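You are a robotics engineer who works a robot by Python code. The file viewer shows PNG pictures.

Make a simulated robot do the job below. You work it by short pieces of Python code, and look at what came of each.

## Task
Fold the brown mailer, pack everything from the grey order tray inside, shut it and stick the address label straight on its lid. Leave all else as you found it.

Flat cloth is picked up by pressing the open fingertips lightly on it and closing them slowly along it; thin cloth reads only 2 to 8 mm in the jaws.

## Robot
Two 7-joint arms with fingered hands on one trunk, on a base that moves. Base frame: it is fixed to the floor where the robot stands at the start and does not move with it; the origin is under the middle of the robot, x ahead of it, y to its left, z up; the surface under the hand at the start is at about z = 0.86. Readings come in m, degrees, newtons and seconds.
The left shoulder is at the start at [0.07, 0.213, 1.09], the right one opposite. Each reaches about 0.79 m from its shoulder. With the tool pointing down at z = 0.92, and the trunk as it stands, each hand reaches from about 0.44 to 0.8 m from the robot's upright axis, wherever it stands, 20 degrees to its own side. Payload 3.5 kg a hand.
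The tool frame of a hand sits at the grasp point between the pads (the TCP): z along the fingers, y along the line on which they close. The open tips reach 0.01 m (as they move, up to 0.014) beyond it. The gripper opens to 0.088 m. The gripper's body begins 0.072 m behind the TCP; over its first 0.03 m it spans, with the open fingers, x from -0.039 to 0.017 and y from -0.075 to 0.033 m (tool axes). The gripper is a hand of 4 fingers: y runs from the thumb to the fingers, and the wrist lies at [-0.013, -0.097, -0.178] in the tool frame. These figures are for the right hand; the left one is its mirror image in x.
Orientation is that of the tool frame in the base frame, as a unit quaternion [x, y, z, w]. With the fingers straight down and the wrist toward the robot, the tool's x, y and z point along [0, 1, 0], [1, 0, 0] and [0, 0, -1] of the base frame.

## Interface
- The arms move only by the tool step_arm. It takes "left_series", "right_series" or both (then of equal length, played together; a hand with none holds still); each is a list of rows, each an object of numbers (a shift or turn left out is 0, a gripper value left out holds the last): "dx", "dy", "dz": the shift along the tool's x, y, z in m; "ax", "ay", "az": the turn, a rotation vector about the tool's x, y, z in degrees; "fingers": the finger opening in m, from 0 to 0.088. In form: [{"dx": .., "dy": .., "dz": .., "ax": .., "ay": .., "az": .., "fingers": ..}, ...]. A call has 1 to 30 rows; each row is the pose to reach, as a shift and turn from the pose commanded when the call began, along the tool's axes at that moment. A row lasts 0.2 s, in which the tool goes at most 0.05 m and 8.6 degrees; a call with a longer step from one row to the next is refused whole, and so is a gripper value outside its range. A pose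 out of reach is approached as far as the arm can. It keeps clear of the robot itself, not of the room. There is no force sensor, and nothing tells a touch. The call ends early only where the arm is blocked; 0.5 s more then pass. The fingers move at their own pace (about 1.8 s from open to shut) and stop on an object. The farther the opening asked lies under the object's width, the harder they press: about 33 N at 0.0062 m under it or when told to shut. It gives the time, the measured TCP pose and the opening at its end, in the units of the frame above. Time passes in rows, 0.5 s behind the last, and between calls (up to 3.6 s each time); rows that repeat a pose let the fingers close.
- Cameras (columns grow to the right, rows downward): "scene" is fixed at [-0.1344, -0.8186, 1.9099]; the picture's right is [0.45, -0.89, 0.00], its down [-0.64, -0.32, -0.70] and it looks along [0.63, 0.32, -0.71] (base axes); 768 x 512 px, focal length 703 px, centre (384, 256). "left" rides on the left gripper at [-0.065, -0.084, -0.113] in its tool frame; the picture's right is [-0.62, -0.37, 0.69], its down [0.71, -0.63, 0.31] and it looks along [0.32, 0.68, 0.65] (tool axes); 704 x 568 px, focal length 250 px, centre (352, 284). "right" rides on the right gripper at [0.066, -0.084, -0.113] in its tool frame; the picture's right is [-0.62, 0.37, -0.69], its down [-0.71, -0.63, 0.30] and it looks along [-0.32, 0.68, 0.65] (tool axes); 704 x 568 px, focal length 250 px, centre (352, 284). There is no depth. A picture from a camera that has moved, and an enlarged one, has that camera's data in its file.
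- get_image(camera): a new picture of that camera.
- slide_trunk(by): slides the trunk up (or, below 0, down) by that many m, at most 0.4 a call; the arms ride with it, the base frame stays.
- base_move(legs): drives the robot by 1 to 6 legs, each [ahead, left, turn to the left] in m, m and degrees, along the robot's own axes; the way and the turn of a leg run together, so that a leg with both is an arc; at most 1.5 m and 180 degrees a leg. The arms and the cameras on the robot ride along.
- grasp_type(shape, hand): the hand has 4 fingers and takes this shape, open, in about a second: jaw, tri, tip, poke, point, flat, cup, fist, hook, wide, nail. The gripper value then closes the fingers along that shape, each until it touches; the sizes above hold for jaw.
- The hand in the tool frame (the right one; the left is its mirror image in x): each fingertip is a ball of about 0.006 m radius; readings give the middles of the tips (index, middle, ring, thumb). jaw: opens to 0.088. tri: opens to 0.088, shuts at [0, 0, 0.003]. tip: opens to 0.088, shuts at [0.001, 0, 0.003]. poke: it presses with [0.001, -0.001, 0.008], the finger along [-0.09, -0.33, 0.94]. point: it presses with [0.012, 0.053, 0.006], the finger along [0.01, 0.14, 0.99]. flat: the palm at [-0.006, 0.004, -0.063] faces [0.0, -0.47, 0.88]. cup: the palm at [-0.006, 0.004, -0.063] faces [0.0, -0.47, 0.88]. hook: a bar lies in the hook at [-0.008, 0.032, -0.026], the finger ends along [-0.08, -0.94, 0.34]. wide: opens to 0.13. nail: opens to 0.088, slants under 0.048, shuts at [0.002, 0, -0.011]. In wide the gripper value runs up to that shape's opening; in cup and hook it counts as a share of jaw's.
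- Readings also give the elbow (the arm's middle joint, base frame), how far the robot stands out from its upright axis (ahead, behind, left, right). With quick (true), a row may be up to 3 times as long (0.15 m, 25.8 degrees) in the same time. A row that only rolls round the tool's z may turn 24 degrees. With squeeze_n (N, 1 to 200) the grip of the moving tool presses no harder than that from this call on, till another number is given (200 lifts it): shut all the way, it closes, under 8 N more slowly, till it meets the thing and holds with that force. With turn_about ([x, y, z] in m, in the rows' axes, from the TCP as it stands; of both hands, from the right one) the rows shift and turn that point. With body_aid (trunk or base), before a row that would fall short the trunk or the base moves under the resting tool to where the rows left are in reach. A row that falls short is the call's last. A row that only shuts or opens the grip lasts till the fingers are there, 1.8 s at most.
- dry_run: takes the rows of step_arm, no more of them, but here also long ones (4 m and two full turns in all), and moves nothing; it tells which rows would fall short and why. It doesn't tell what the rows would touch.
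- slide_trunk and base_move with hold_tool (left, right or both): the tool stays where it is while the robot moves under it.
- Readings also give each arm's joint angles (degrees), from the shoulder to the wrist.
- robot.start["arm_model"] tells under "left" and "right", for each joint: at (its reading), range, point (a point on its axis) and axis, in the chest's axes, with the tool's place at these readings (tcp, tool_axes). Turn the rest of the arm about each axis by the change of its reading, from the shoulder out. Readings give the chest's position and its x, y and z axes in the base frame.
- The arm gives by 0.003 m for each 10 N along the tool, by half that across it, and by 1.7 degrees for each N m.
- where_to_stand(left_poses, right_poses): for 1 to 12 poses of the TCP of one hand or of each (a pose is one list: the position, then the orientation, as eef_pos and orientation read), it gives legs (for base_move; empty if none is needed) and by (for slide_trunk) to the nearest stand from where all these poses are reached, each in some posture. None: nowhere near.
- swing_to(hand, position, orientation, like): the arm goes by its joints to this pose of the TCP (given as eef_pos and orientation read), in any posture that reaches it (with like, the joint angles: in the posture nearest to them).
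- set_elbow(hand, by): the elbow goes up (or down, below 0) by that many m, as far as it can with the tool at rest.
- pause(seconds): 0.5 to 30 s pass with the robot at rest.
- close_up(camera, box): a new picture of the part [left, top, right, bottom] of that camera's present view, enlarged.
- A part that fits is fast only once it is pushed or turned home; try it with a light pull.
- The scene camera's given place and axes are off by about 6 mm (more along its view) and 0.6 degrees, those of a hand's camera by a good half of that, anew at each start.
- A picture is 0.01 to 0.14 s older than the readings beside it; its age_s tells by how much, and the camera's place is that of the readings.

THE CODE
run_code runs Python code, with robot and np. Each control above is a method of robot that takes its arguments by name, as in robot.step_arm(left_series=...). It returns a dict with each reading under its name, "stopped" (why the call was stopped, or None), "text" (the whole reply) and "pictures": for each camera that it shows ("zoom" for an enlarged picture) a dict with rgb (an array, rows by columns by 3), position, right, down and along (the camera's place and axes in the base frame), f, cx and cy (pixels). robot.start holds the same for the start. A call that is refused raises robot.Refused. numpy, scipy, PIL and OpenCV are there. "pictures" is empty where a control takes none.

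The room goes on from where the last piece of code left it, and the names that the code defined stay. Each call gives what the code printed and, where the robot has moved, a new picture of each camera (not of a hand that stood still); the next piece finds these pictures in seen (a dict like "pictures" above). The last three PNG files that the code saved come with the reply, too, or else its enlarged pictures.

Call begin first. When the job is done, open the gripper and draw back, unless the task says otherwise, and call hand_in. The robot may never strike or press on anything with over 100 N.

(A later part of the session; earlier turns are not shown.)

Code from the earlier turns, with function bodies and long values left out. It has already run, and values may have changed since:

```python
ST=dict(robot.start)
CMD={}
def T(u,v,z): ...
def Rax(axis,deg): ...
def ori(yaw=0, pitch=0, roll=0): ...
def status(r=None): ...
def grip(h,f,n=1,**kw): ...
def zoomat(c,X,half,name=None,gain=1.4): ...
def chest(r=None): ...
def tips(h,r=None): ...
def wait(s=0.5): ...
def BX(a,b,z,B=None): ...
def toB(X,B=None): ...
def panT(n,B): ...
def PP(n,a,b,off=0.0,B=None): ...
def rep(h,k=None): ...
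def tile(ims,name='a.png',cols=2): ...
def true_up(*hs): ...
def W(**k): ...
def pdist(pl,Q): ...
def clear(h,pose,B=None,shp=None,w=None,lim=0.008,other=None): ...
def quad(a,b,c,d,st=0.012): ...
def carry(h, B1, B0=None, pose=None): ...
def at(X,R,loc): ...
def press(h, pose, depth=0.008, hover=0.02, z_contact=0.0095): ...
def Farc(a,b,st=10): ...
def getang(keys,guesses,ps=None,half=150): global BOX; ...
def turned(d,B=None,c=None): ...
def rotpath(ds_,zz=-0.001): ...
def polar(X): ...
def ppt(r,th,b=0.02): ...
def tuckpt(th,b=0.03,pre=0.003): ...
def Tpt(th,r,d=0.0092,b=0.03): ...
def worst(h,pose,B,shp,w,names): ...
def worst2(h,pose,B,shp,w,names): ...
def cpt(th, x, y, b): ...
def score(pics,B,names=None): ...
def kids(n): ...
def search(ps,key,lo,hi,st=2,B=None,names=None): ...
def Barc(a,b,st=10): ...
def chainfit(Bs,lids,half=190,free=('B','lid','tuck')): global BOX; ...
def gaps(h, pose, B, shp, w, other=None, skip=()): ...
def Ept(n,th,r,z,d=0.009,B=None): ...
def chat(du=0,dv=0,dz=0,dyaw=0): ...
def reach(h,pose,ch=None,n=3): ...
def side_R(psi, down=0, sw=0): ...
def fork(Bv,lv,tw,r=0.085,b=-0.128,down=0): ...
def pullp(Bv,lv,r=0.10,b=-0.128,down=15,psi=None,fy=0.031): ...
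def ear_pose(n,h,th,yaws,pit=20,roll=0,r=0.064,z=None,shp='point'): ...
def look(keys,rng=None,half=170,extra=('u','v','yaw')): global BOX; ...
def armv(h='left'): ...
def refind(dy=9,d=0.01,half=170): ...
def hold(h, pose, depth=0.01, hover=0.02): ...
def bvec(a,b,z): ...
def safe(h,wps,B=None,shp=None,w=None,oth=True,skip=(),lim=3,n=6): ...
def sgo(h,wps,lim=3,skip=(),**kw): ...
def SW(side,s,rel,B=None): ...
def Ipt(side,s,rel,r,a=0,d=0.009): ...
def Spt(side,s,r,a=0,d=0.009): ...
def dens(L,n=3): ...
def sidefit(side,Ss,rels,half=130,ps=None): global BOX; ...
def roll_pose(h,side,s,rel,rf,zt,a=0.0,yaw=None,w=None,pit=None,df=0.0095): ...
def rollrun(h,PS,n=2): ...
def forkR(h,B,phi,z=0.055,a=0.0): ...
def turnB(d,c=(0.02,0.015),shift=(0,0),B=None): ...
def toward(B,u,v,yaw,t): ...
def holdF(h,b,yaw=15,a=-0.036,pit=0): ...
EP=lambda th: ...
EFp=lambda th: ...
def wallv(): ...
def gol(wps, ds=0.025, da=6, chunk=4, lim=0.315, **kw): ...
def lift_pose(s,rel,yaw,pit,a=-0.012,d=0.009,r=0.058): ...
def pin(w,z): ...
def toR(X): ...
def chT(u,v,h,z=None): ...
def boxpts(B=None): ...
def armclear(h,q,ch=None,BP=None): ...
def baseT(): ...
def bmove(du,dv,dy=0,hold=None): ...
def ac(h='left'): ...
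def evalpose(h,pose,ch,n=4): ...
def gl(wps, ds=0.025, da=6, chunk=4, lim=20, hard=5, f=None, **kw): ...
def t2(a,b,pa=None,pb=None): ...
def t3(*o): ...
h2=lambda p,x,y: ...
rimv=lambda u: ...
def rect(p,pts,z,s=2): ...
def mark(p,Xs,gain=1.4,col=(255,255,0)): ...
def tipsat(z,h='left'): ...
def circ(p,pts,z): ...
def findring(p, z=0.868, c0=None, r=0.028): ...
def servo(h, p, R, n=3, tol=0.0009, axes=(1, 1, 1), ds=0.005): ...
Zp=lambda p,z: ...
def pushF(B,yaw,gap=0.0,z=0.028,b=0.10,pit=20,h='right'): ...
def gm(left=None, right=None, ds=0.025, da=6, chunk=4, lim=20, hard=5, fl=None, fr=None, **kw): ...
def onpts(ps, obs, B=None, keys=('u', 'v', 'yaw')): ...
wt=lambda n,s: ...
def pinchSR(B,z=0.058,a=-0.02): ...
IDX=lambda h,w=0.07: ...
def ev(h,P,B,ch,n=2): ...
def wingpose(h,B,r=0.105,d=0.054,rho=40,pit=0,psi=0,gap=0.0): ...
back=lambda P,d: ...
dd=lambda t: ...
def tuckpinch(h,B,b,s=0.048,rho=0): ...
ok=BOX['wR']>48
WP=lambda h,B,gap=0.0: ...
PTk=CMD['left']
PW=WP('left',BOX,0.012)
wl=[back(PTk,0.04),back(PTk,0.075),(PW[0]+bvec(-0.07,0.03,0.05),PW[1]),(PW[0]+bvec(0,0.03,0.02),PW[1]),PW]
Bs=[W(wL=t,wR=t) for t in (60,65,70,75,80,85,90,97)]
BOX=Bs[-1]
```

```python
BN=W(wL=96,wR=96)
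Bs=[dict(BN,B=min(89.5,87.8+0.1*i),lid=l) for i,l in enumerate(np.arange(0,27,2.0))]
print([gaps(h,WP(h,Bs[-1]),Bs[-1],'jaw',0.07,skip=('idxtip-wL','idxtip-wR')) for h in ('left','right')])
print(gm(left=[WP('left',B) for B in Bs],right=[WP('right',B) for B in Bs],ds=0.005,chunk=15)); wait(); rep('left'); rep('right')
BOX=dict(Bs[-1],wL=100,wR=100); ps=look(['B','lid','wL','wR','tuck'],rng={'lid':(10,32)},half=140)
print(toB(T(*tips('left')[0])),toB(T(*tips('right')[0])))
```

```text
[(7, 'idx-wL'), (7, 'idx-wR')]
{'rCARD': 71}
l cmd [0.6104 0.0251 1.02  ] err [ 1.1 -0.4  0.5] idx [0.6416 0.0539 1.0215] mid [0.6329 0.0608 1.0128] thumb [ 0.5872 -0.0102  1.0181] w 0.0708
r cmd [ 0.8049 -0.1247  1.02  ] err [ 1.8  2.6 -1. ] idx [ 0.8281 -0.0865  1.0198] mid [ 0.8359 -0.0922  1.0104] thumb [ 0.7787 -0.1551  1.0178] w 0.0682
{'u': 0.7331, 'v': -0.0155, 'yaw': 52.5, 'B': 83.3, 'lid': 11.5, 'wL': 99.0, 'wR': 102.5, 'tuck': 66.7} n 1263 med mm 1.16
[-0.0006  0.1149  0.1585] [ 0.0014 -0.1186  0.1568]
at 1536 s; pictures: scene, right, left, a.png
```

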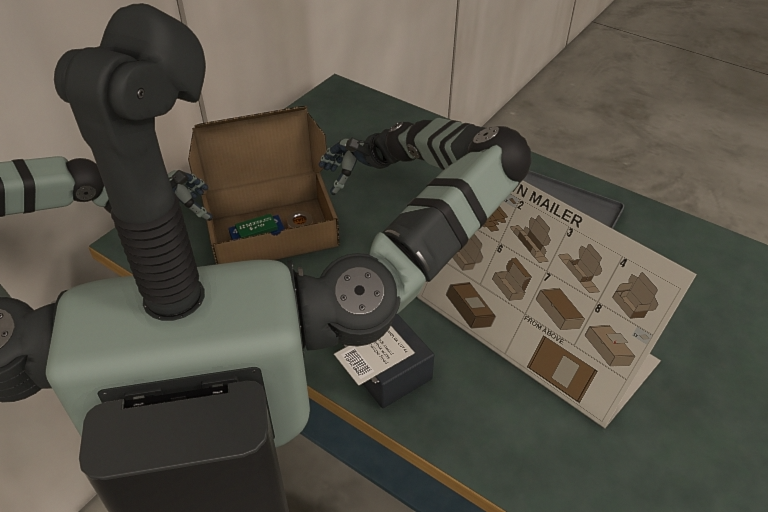

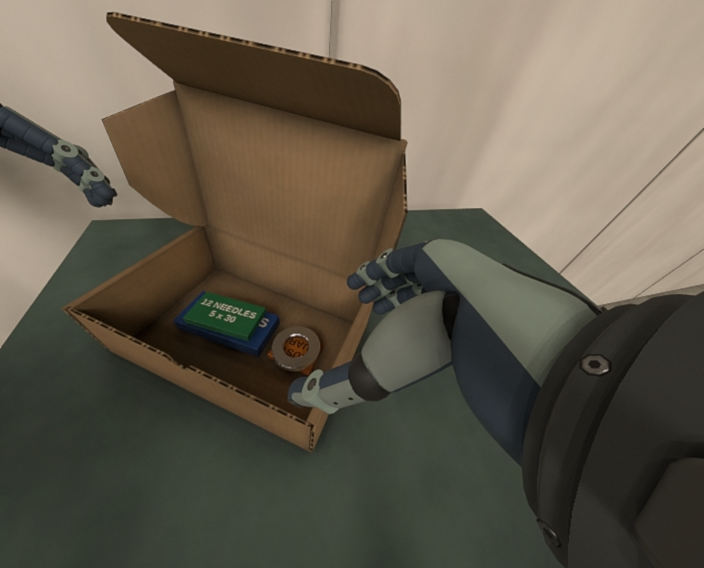

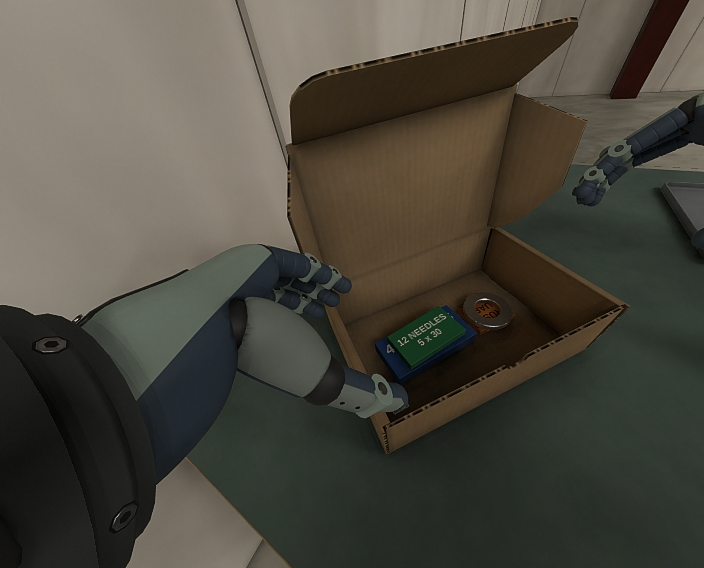

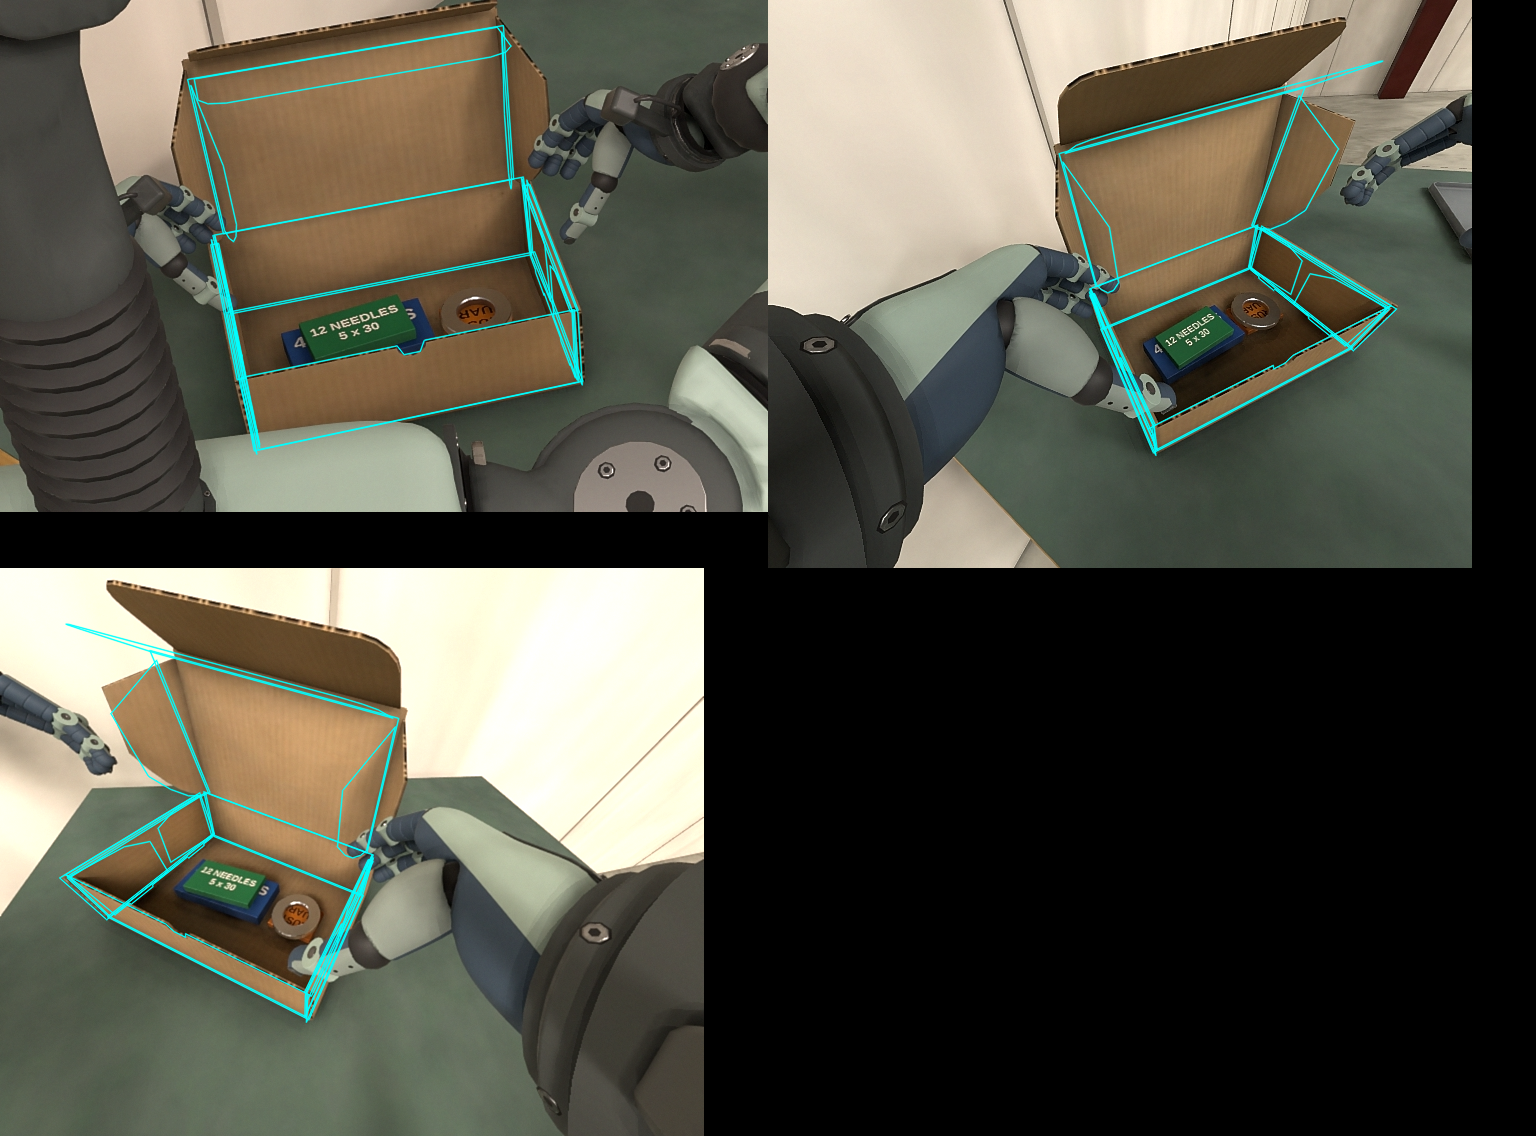

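```python
pl,Rl=CMD['left']; pr,Rr=CMD['right']
print(gm(left=(pl+bvec(0,0.05,0.02),Rl),right=(pr+bvec(0,-0.045,0.025),Rr),ds=0.015)); grip('left',0.046); wait(1)
BOX.update(B=86.5,lid=0,wL=66,wR=66,tuck=55.4); ps=look(['B','lid','wL','wR','tuck'],rng={'lid':(-6,10),'wL':(55,85),'wR':(55,85)},half=140)
TL=np.array(ST['left_fingertips']); print(TL.round(4))
def vgrip(B,Bh=None,r=0.118,d=0.038,rho=42,psi=27,k=0.8,gap=0.0,out=0.0):
    A=B['B']+B['lid']; R=Rax(bvec(0,1,0),-(A-87)*k)*ori(B['yaw']-psi,0,-rho)
    Xi=PP('lid',0.1535+r,0.1,-(0.003+0.0055+gap),B)                       # index behind the lid
    p,_=at(Xi,R,TL[0]); th=p+R.apply(TL[3])
    Rw,tw=panT('wL',B); off=((th-tw)@Rw)[2]; nb=(Rw[:,2]@bvec(0,1,0))     # slide along b until the thumb meets the wing
    return p+bvec(0,1,0)*((-(0.003+0.0052)-off)/nb+out),R
for l in (0,15,30,45,55):
    B=W(wL=94,wR=96,B=88,lid=l); P=vgrip(B); Rw,tw=panT('wL',B); th=(P[0]+P[1].apply(TL[3])-tw)@Rw
    print(l,'thumb r,d',(th[:2]-[0.1535,0.1145]).round(3),'idx b',toB(P[0]+P[1].apply(TL[0]))[1].round(3),clear('left',P,B,'jaw',0.046,lim=0.01),ev('left',P,B,chest()))
```

```text
{'rCARD': 55}
{'u': 0.7334, 'v': -0.0161, 'yaw': 52.5, 'B': 84.0, 'lid': 2.9, 'wL': 71.8, 'wR': 72.7, 'tuck': 53.9} n 1753 med mm 0.88
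[[-0.0053  0.0294  0.0034]
 [ 0.0087  0.0288  0.0027]
 [ 0.0228  0.0286 -0.0002]
 [ 0.0003 -0.0301  0.0031]]
0 thumb r,d [0.112 0.043] idx b 0.087 {'midtip-lid': 4, 'idxtip-lid': -1, 'idx-lid': 5, 'thumbtip-wL': -1} (42, 56, 'BOX', 119)
15 thumb r,d [0.115 0.043] idx b 0.087 {'ringtip-lid': 10, 'midtip-lid': 4, 'idxtip-lid': -1, 'idx-lid': 5, 'thumbtip-wL': -1} (53, 77, 'BOX', 120)
30 thumb r,d [0.117 0.044] idx b 0.087 {'ringtip-lid': 9, 'midtip-lid': 3, 'idxtip-lid': -1, 'idx-lid': 6, 'thumbtip-wL': -1} (52, 92, 'BOX', 121)
45 thumb r,d [0.12  0.044] idx b 0.087 {'ringtip-lid': 8, 'midtip-lid': 3, 'idxtip-lid': -1, 'idx-lid': 6, 'thumbtip-wL': -1} (43, 101, 'BOX', 122)
55 thumb r,d [0.122 0.043] idx b 0.087 {'ringtip-lid': 7, 'midtip-lid': 3, 'idxtip-lid': -1, 'idx-lid': 7, 'ringtip-wL': 10, 'thumbtip-wL': -1} (41, 103, 'BOX', 123)
at 1540 s; pictures: scene, right, left, a.png
```

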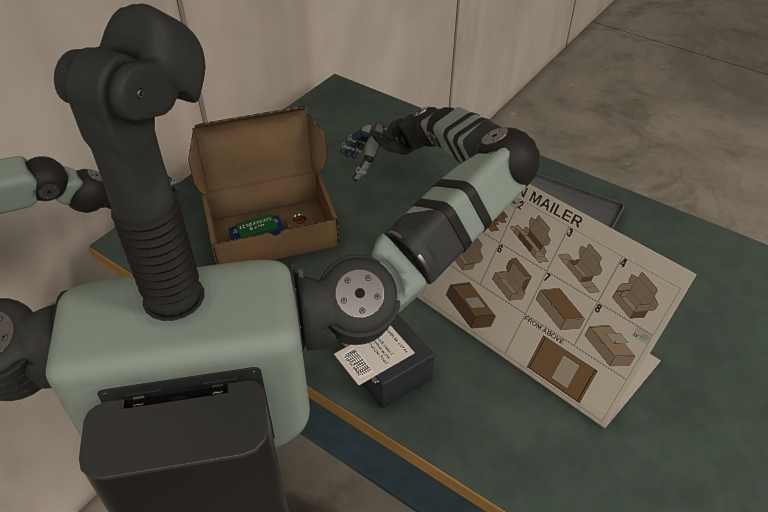

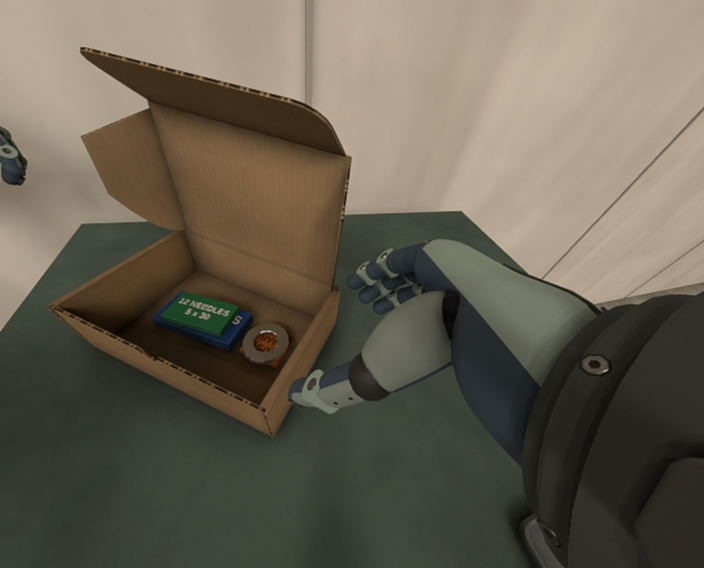

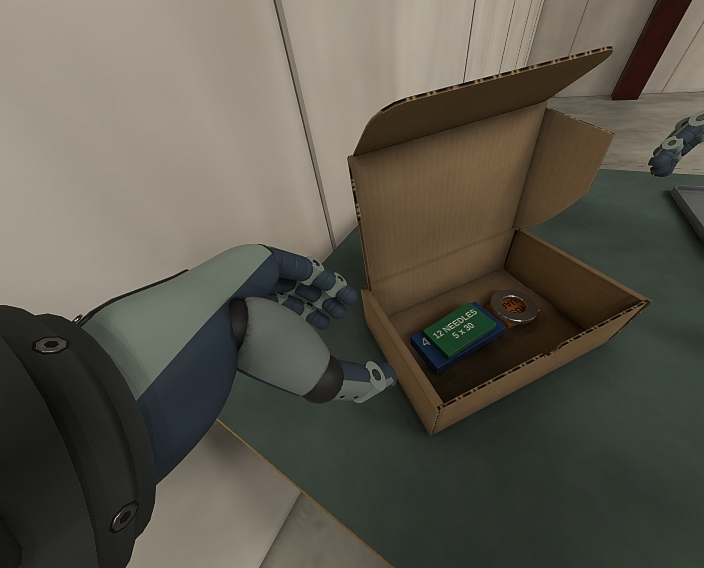

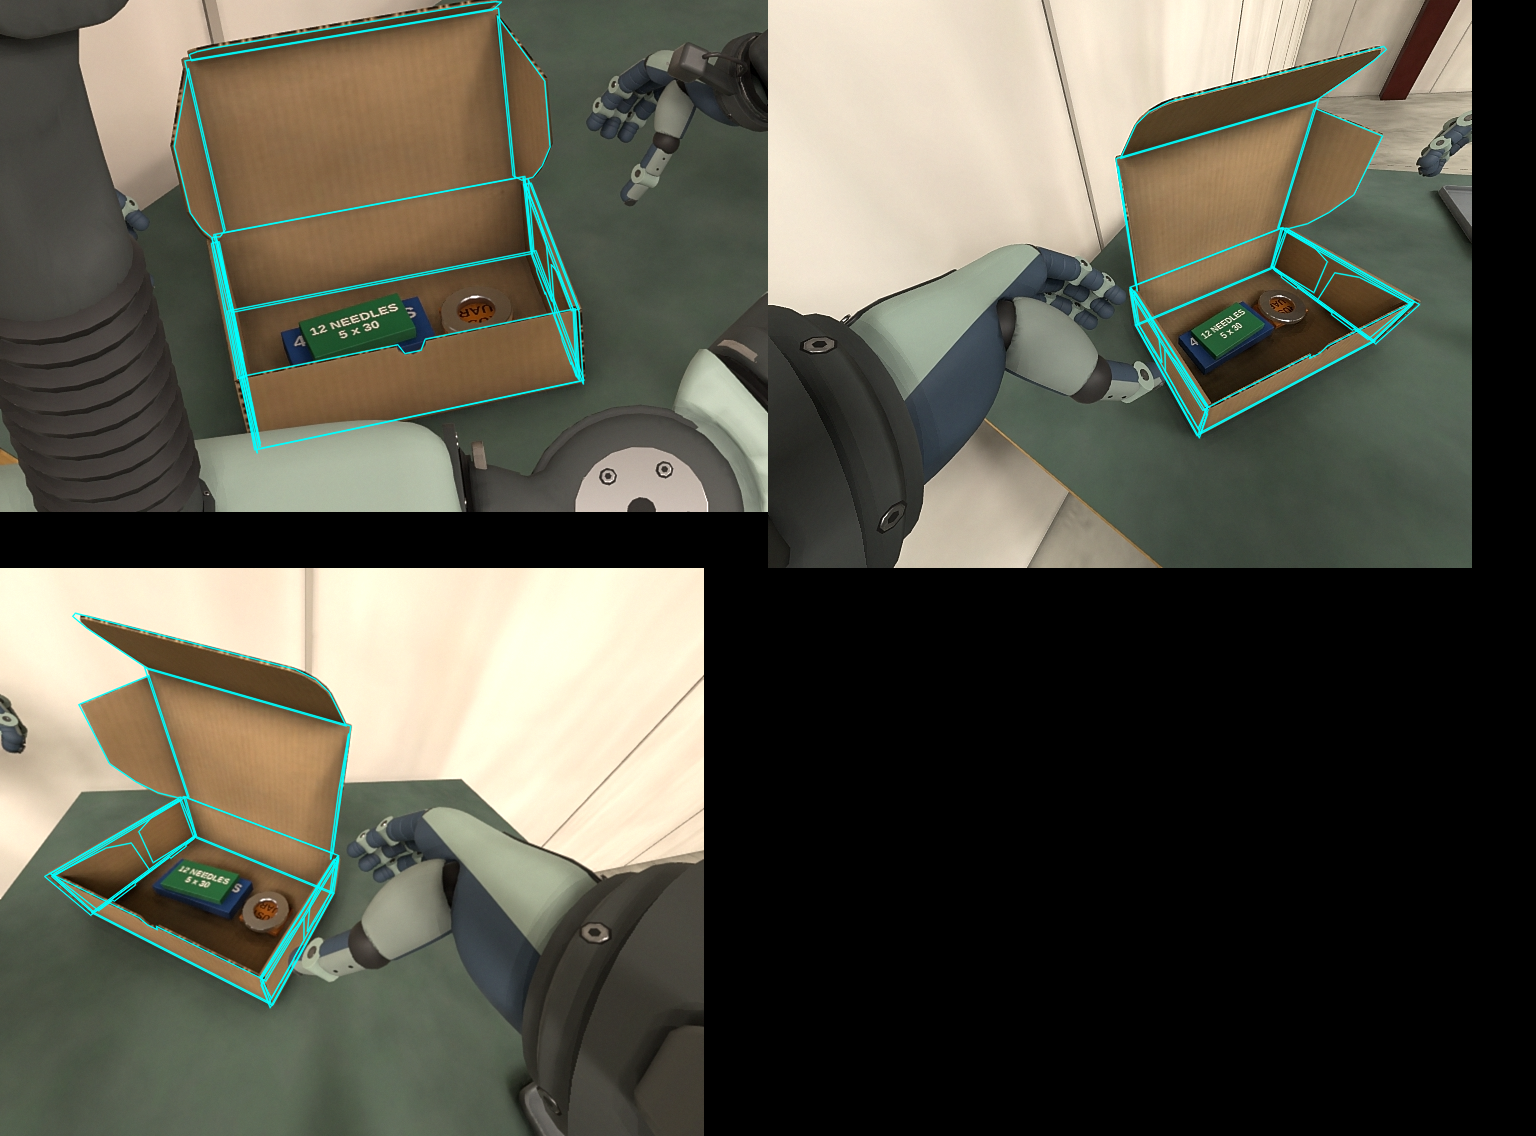

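```python
zs=[zoomat('left',BX(0.07,0.118,0.08),40),zoomat('right',BX(0.07,-0.118,0.08),40),zoomat('right',BX(0.07,0.118,0.08),35),zoomat('left',BX(0.07,-0.118,0.08),35)]
tile([mark(z,[],gain=1.8) for z in zs],'a.png')
tile([mark(zoomat('scene',BX(0.07,s*0.118,0.08),30),[],gain=1.6) for s in (1,-1)],'b.png')
```

```text
at 1540 s; pictures: a.png, b.png
```

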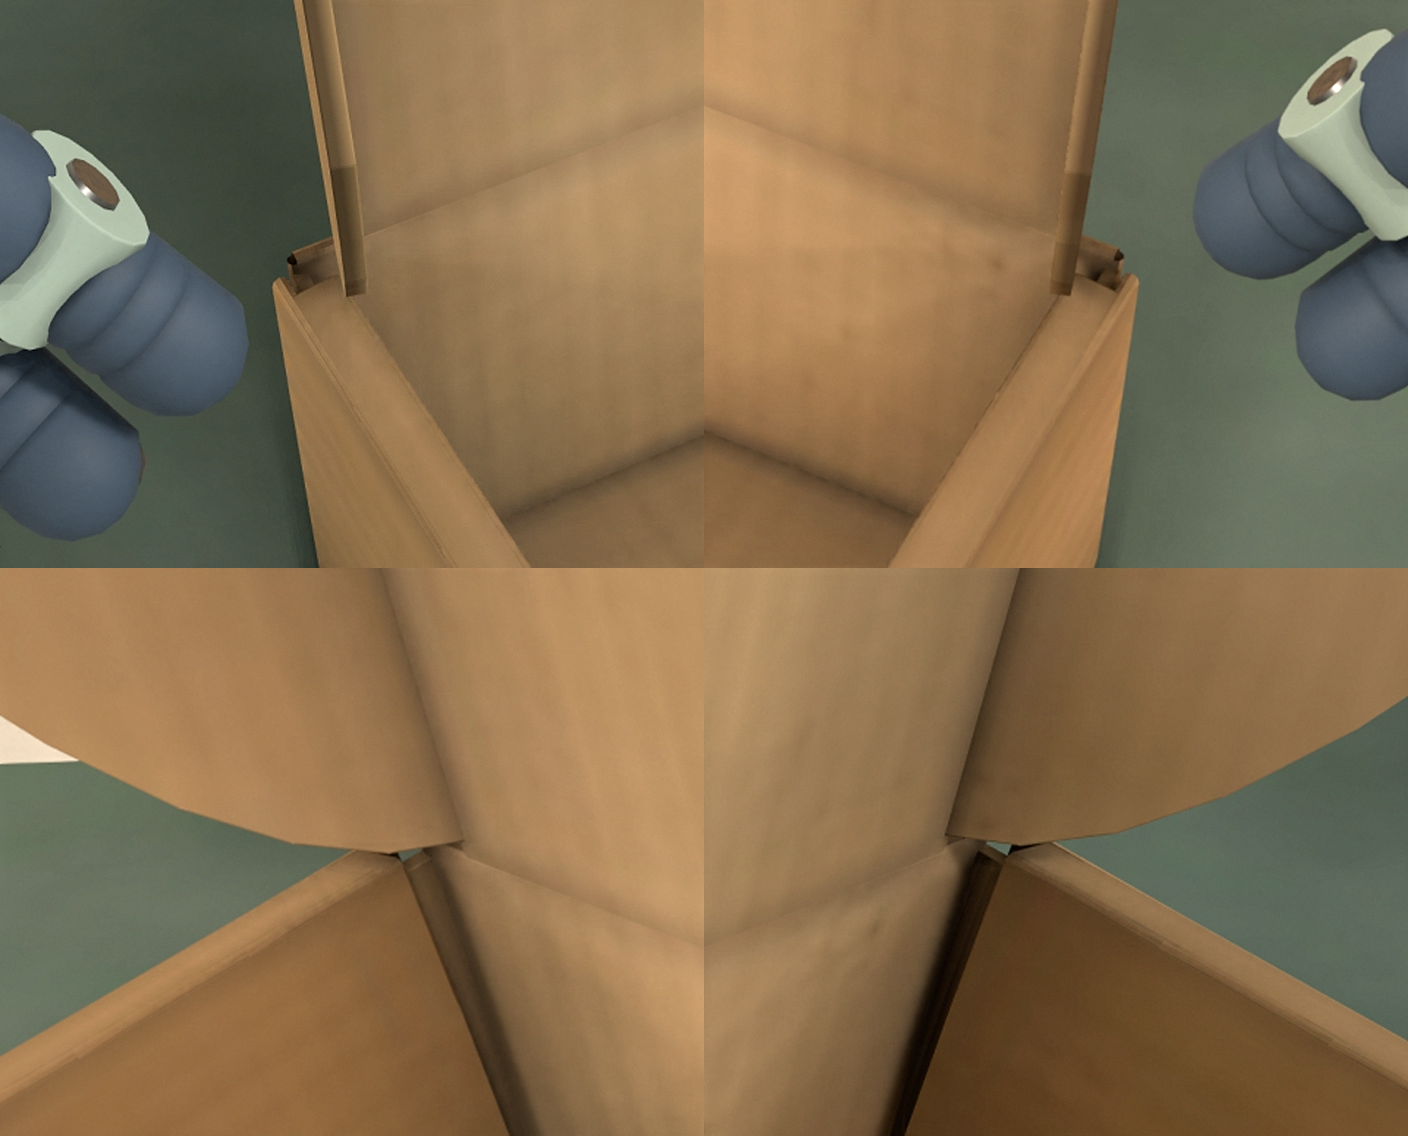

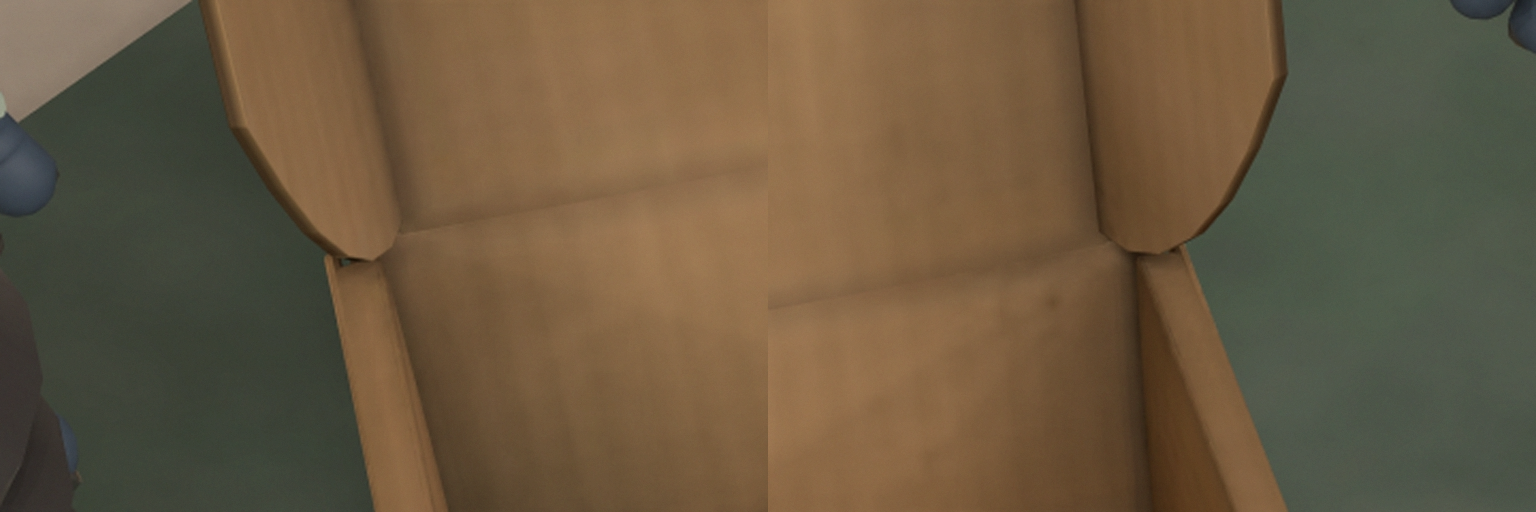

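```python
BN=W(wL=96,wR=97,B=86,lid=1)
Pl=lambda out:vgrip(BN,gap=0.006,out=out)
wl=[(Pl(0.075)[0]+bvec(-0.02,0,0.01),Pl(0)[1]),Pl(0.045),Pl(0.026)]; wr=[(WP('right',BOX,0.03)[0],CMD['right'][1]),WP('right',BOX,0.015),WP('right',BOX,0.008)]
print(safe('left',wl,n=10),safe('right',wr,n=10)); print(gm(left=wl,right=wr,ds=0.015)); true_up('left','right')
print(gm(left=[Pl(o) for o in (0.02,0.012,0.006,0.0)],right=[WP('right',dict(BN,wR=t)) for t in (70,80,89,97)],ds=0.004,chunk=15)); wait(); rep('left'); rep('right')
BOX.update(wL=98,wR=100); ps=look(['B','lid','wL','wR'],rng={'wR':(80,110),'wL':(80,110)},half=140)
print(toB(T(*tips('left')[0])),toB(T(*tips('left')[3])),toB(T(*tips('right')[0])))
```

```text
Traceback (most recent call last):
  File "code234", line 4, in <module>
    print(safe('left',wl,n=10),safe('right',wr,n=10)); print(gm(left=wl,right=wr,ds=0.015)); true_up('left','right')
          ~~~~^^^^^^^^^^^^^^^^
  File "code114", line 8, in safe
    if worst[0]<lim: raise RuntimeError('GAP %s'%(worst,))
                     ^^^^^^^^^^^^^^^^^^^^^^^^^^^^^^^^^^^^^
RuntimeError: GAP (2, 'idxtip-lid')
at 1540 s; pictures: none, as the robot has not moved
```

```python
Pl=lambda out,gap=0.009:vgrip(BN,gap=gap,out=out)
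wl=[(Pl(0.075)[0]+bvec(-0.01,0,0.01),Pl(0)[1]),Pl(0.045),Pl(0.026)]
print(safe('left',wl,n=10),safe('right',wr,n=10)); print(gm(left=wl,right=wr,ds=0.015)); true_up('left','right')
print(gm(left=[Pl(o,g) for o,g in ((0.02,0.008),(0.012,0.006),(0.006,0.004),(0.0,0.003))],right=[WP('right',dict(BN,wR=t)) for t in (70,80,89,97)],ds=0.004,chunk=15)); wait(); rep('left'); rep('right')
BOX.update(wL=98,wR=100); ps=look(['B','lid','wL','wR'],rng={'wR':(80,110),'wL':(80,110)},half=140)
print(toB(T(*tips('left')[0])),toB(T(*tips('left')[3])),toB(T(*tips('right')[0])))
```

```text
(5, 'idxtip-lid') (7, 'idxtip-wR')
{'lWALL': 84, 'rCARD': 63}
{'rCARD': 97}
l cmd [0.6968 0.1088 1.0528] err [-1.7 -0.2 -0.9] idx [0.7243 0.1156 1.0532] mid [0.7192 0.1252 1.0443] thumb [0.6683 0.0934 1.0491] w 0.0466
r cmd [ 0.8358 -0.0832  1.0496] err [ 0.6 -0.7 -1. ] idx [ 0.8571 -0.0483  1.0493] mid [ 0.8654 -0.0538  1.0398] thumb [ 0.8085 -0.117   1.0476] w 0.0676
{'u': 0.733, 'v': -0.0153, 'yaw': 52.0, 'B': 85.9, 'lid': 1.6, 'wL': 92.2, 'wR': 97.9} n 1637 med mm 1.05
[0.0979 0.0874 0.1902] [0.0459 0.1179 0.1861] [ 0.0503 -0.1182  0.1863]
at 1551 s; pictures: scene, right, left, a.png
```

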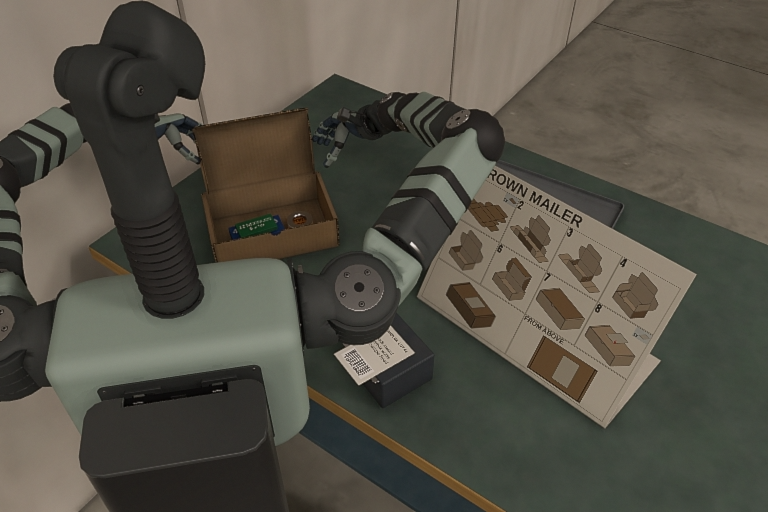

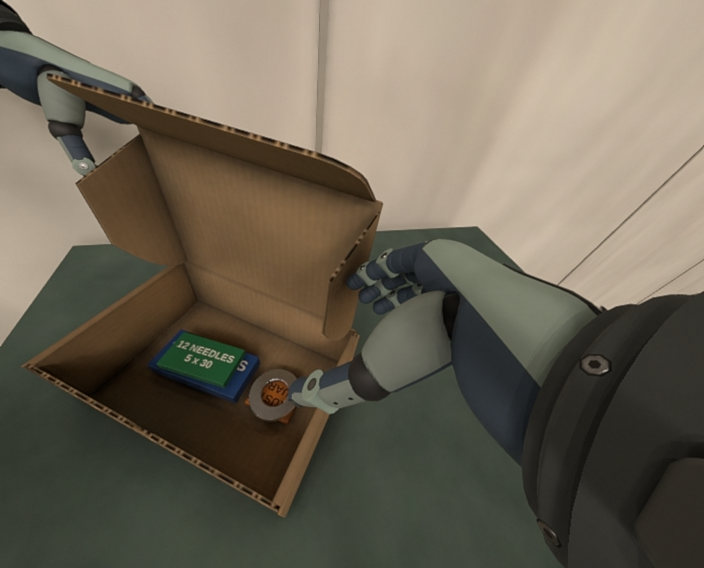

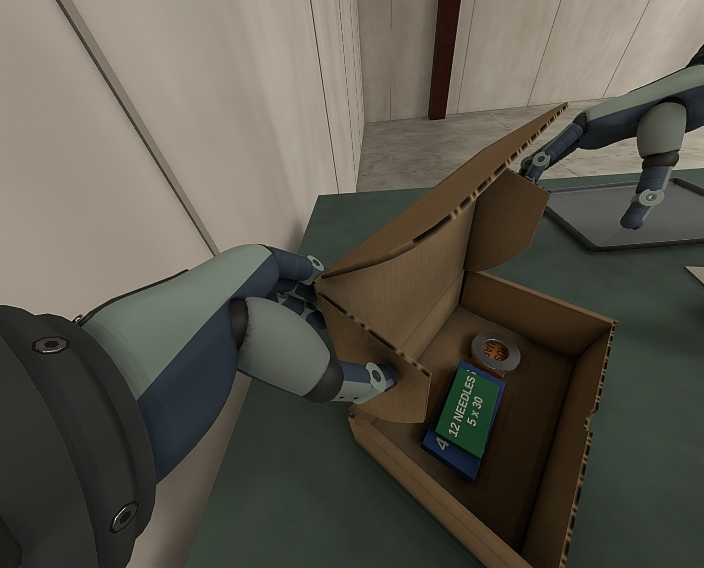

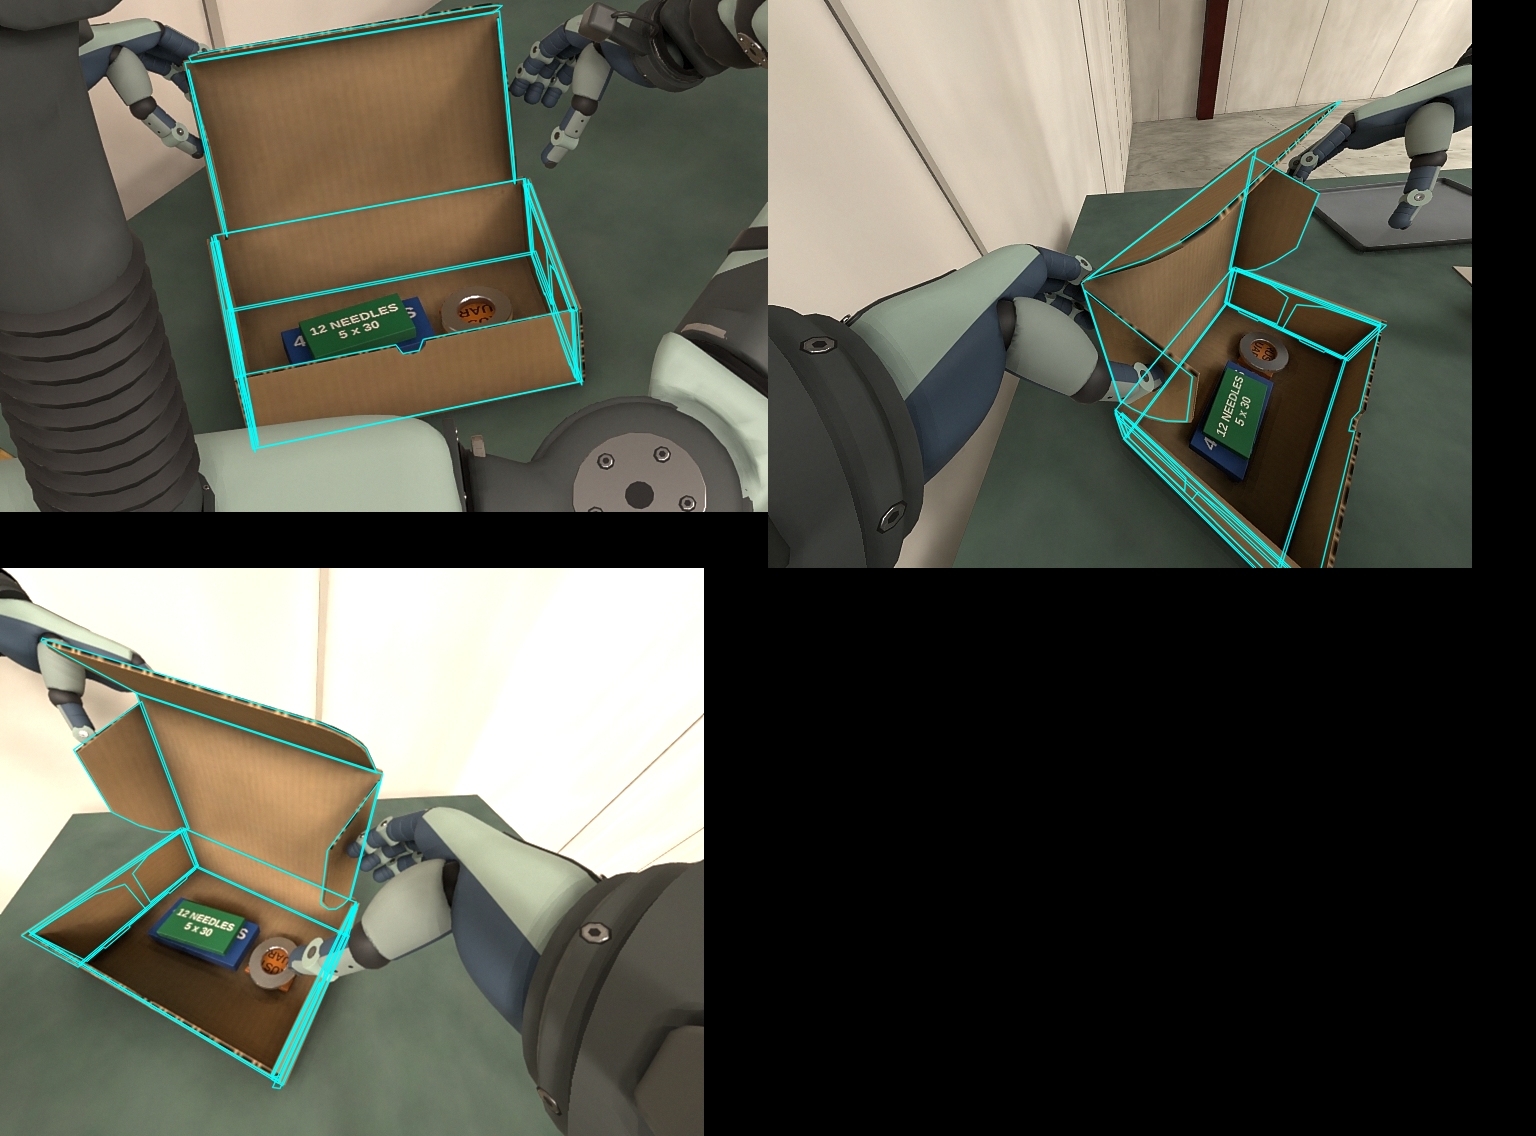

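```python
BN=W(wL=100,wR=97)
Bs=[dict(BN,B=min(89,86+0.6*i),lid=l) for i,l in enumerate(np.arange(1,13.1,2.0))]
print(gm(left=[vgrip(B) for B in Bs],right=[WP('right',B) for B in Bs],ds=0.004,chunk=15)); wait(); rep('left'); rep('right')
BOX=dict(Bs[-1],wL=96,wR=98); ps=look(['B','lid','wL','wR'],rng={'lid':(4,20)},half=140)
print(toB(T(*tips('left')[0])),toB(T(*tips('left')[3])),toB(T(*tips('right')[0])))
```

```text
{'rCARD': 84}
l cmd [0.6771 0.0786 1.0477] err [-0.9 -0.6  0.6] idx [0.705  0.0842 1.0544] mid [0.701  0.0952 1.0466] thumb [0.6501 0.0638 1.0396] w 0.0462
r cmd [ 0.815  -0.1086  1.0369] err [-0.5 -2.3 -0.8] idx [ 0.8353 -0.0753  1.0368] mid [ 0.8436 -0.0808  1.0273] thumb [ 0.7867 -0.144   1.0351] w 0.0695
{'u': 0.7318, 'v': -0.0163, 'yaw': 53.2, 'B': 91.4, 'lid': 8.9, 'wL': 98.1, 'wR': 95.6} n 1621 med mm 0.91
[0.0645 0.0816 0.1914] [0.0152 0.1134 0.1766] [ 0.0148 -0.1182  0.1738]
at 1554 s; pictures: scene, right, left, a.png
```

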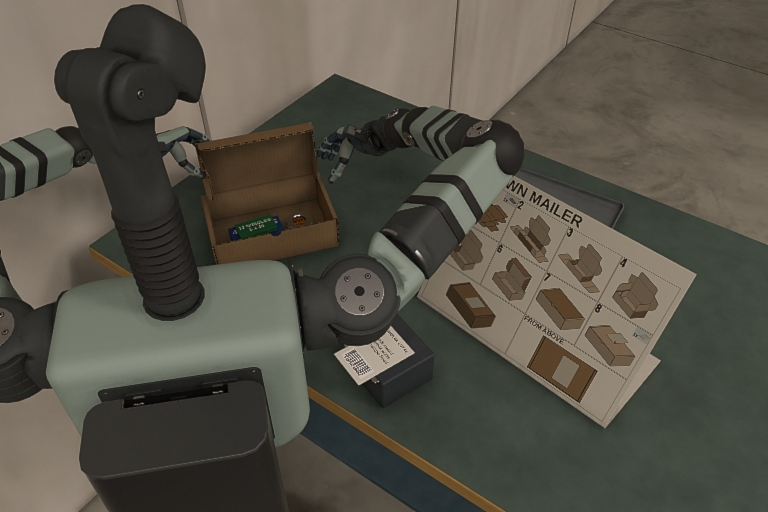

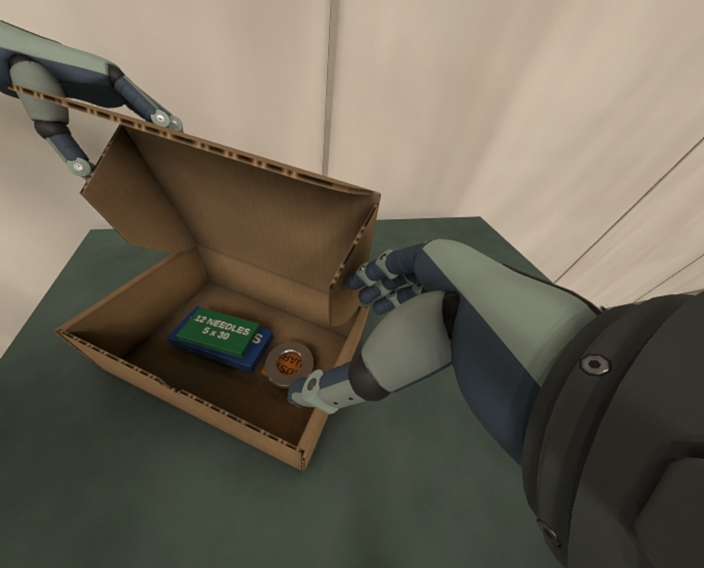

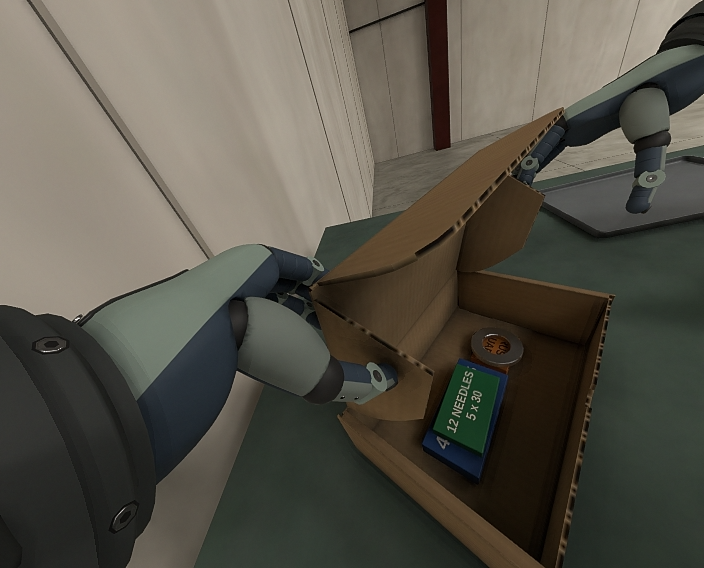

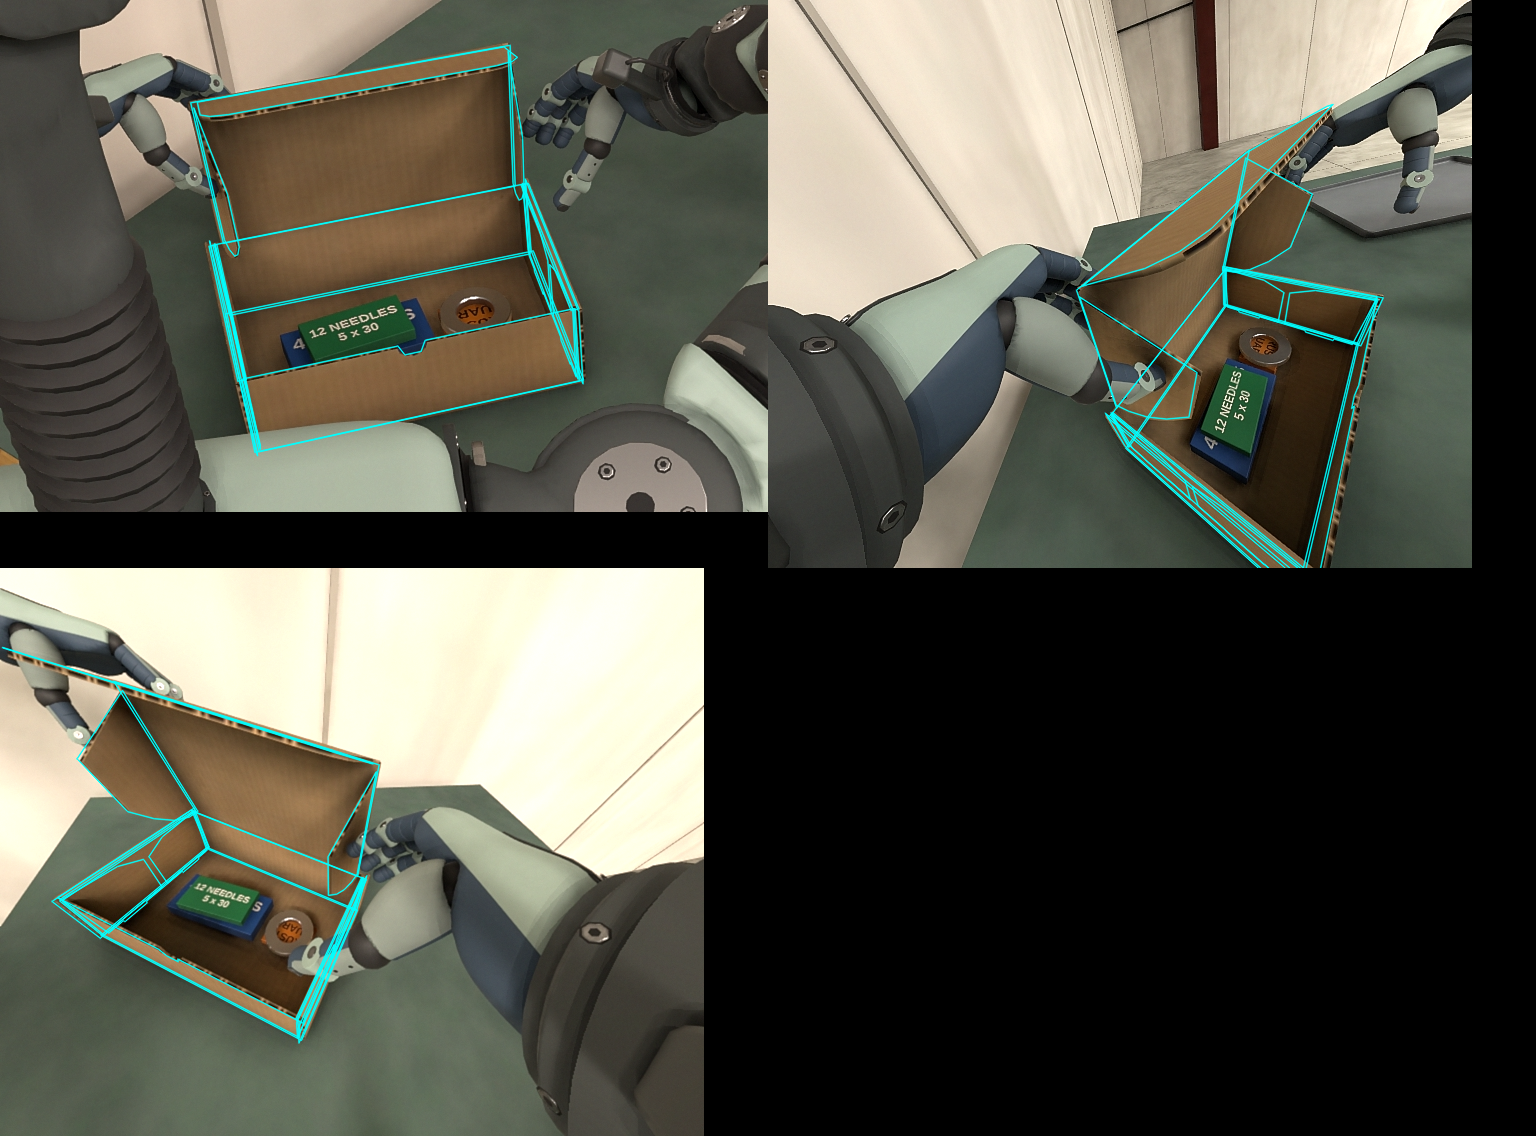

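```python
def close_step(l1,B=91.3,wl=99,wr=98,step=2.0):
    global BOX,ps
    BN=W(wL=wl,wR=wr,B=B); Bs=[dict(BN,lid=l) for l in np.arange(BOX['lid']+1,l1+0.1,step)]
    print(gm(left=[vgrip(b) for b in Bs],right=[WP('right',b) for b in Bs],ds=0.004,chunk=15)); wait(); rep('left'); rep('right')
    l=Bs[-1]['lid']; BOX=dict(Bs[-1],wL=96,wR=96); ps=look(['B','lid','wL','wR'],rng={'lid':(l-9,l+6)},half=140)
    print(toB(T(*tips('left')[0])),toB(T(*tips('left')[3])),toB(T(*tips('right')[0])))
close_step(26)
```

```text
{'rCARD': 71}
l cmd [0.6547 0.0518 1.0345] err [-0.4 -1.7  1.3] idx [0.6815 0.0566 1.0469] mid [0.6787 0.0675 1.0402] thumb [0.6299 0.0375 1.0216] w 0.0461
r cmd [ 0.7987 -0.1294  1.0169] err [ 0.1 -1.1 -2. ] idx [ 0.8185 -0.0938  1.0156] mid [ 0.8273 -0.0999  1.0063] thumb [ 0.7717 -0.1642  1.0137] w 0.0684
{'u': 0.7289, 'v': -0.0181, 'yaw': 55.3, 'B': 92.8, 'lid': 21.5, 'wL': 99.5, 'wR': 97.0} n 1552 med mm 0.93
[0.0345 0.0816 0.1839] [-0.0107  0.1131  0.1586] [-0.0113 -0.1168  0.1526]
at 1559 s; pictures: scene, right, left, a.png
```

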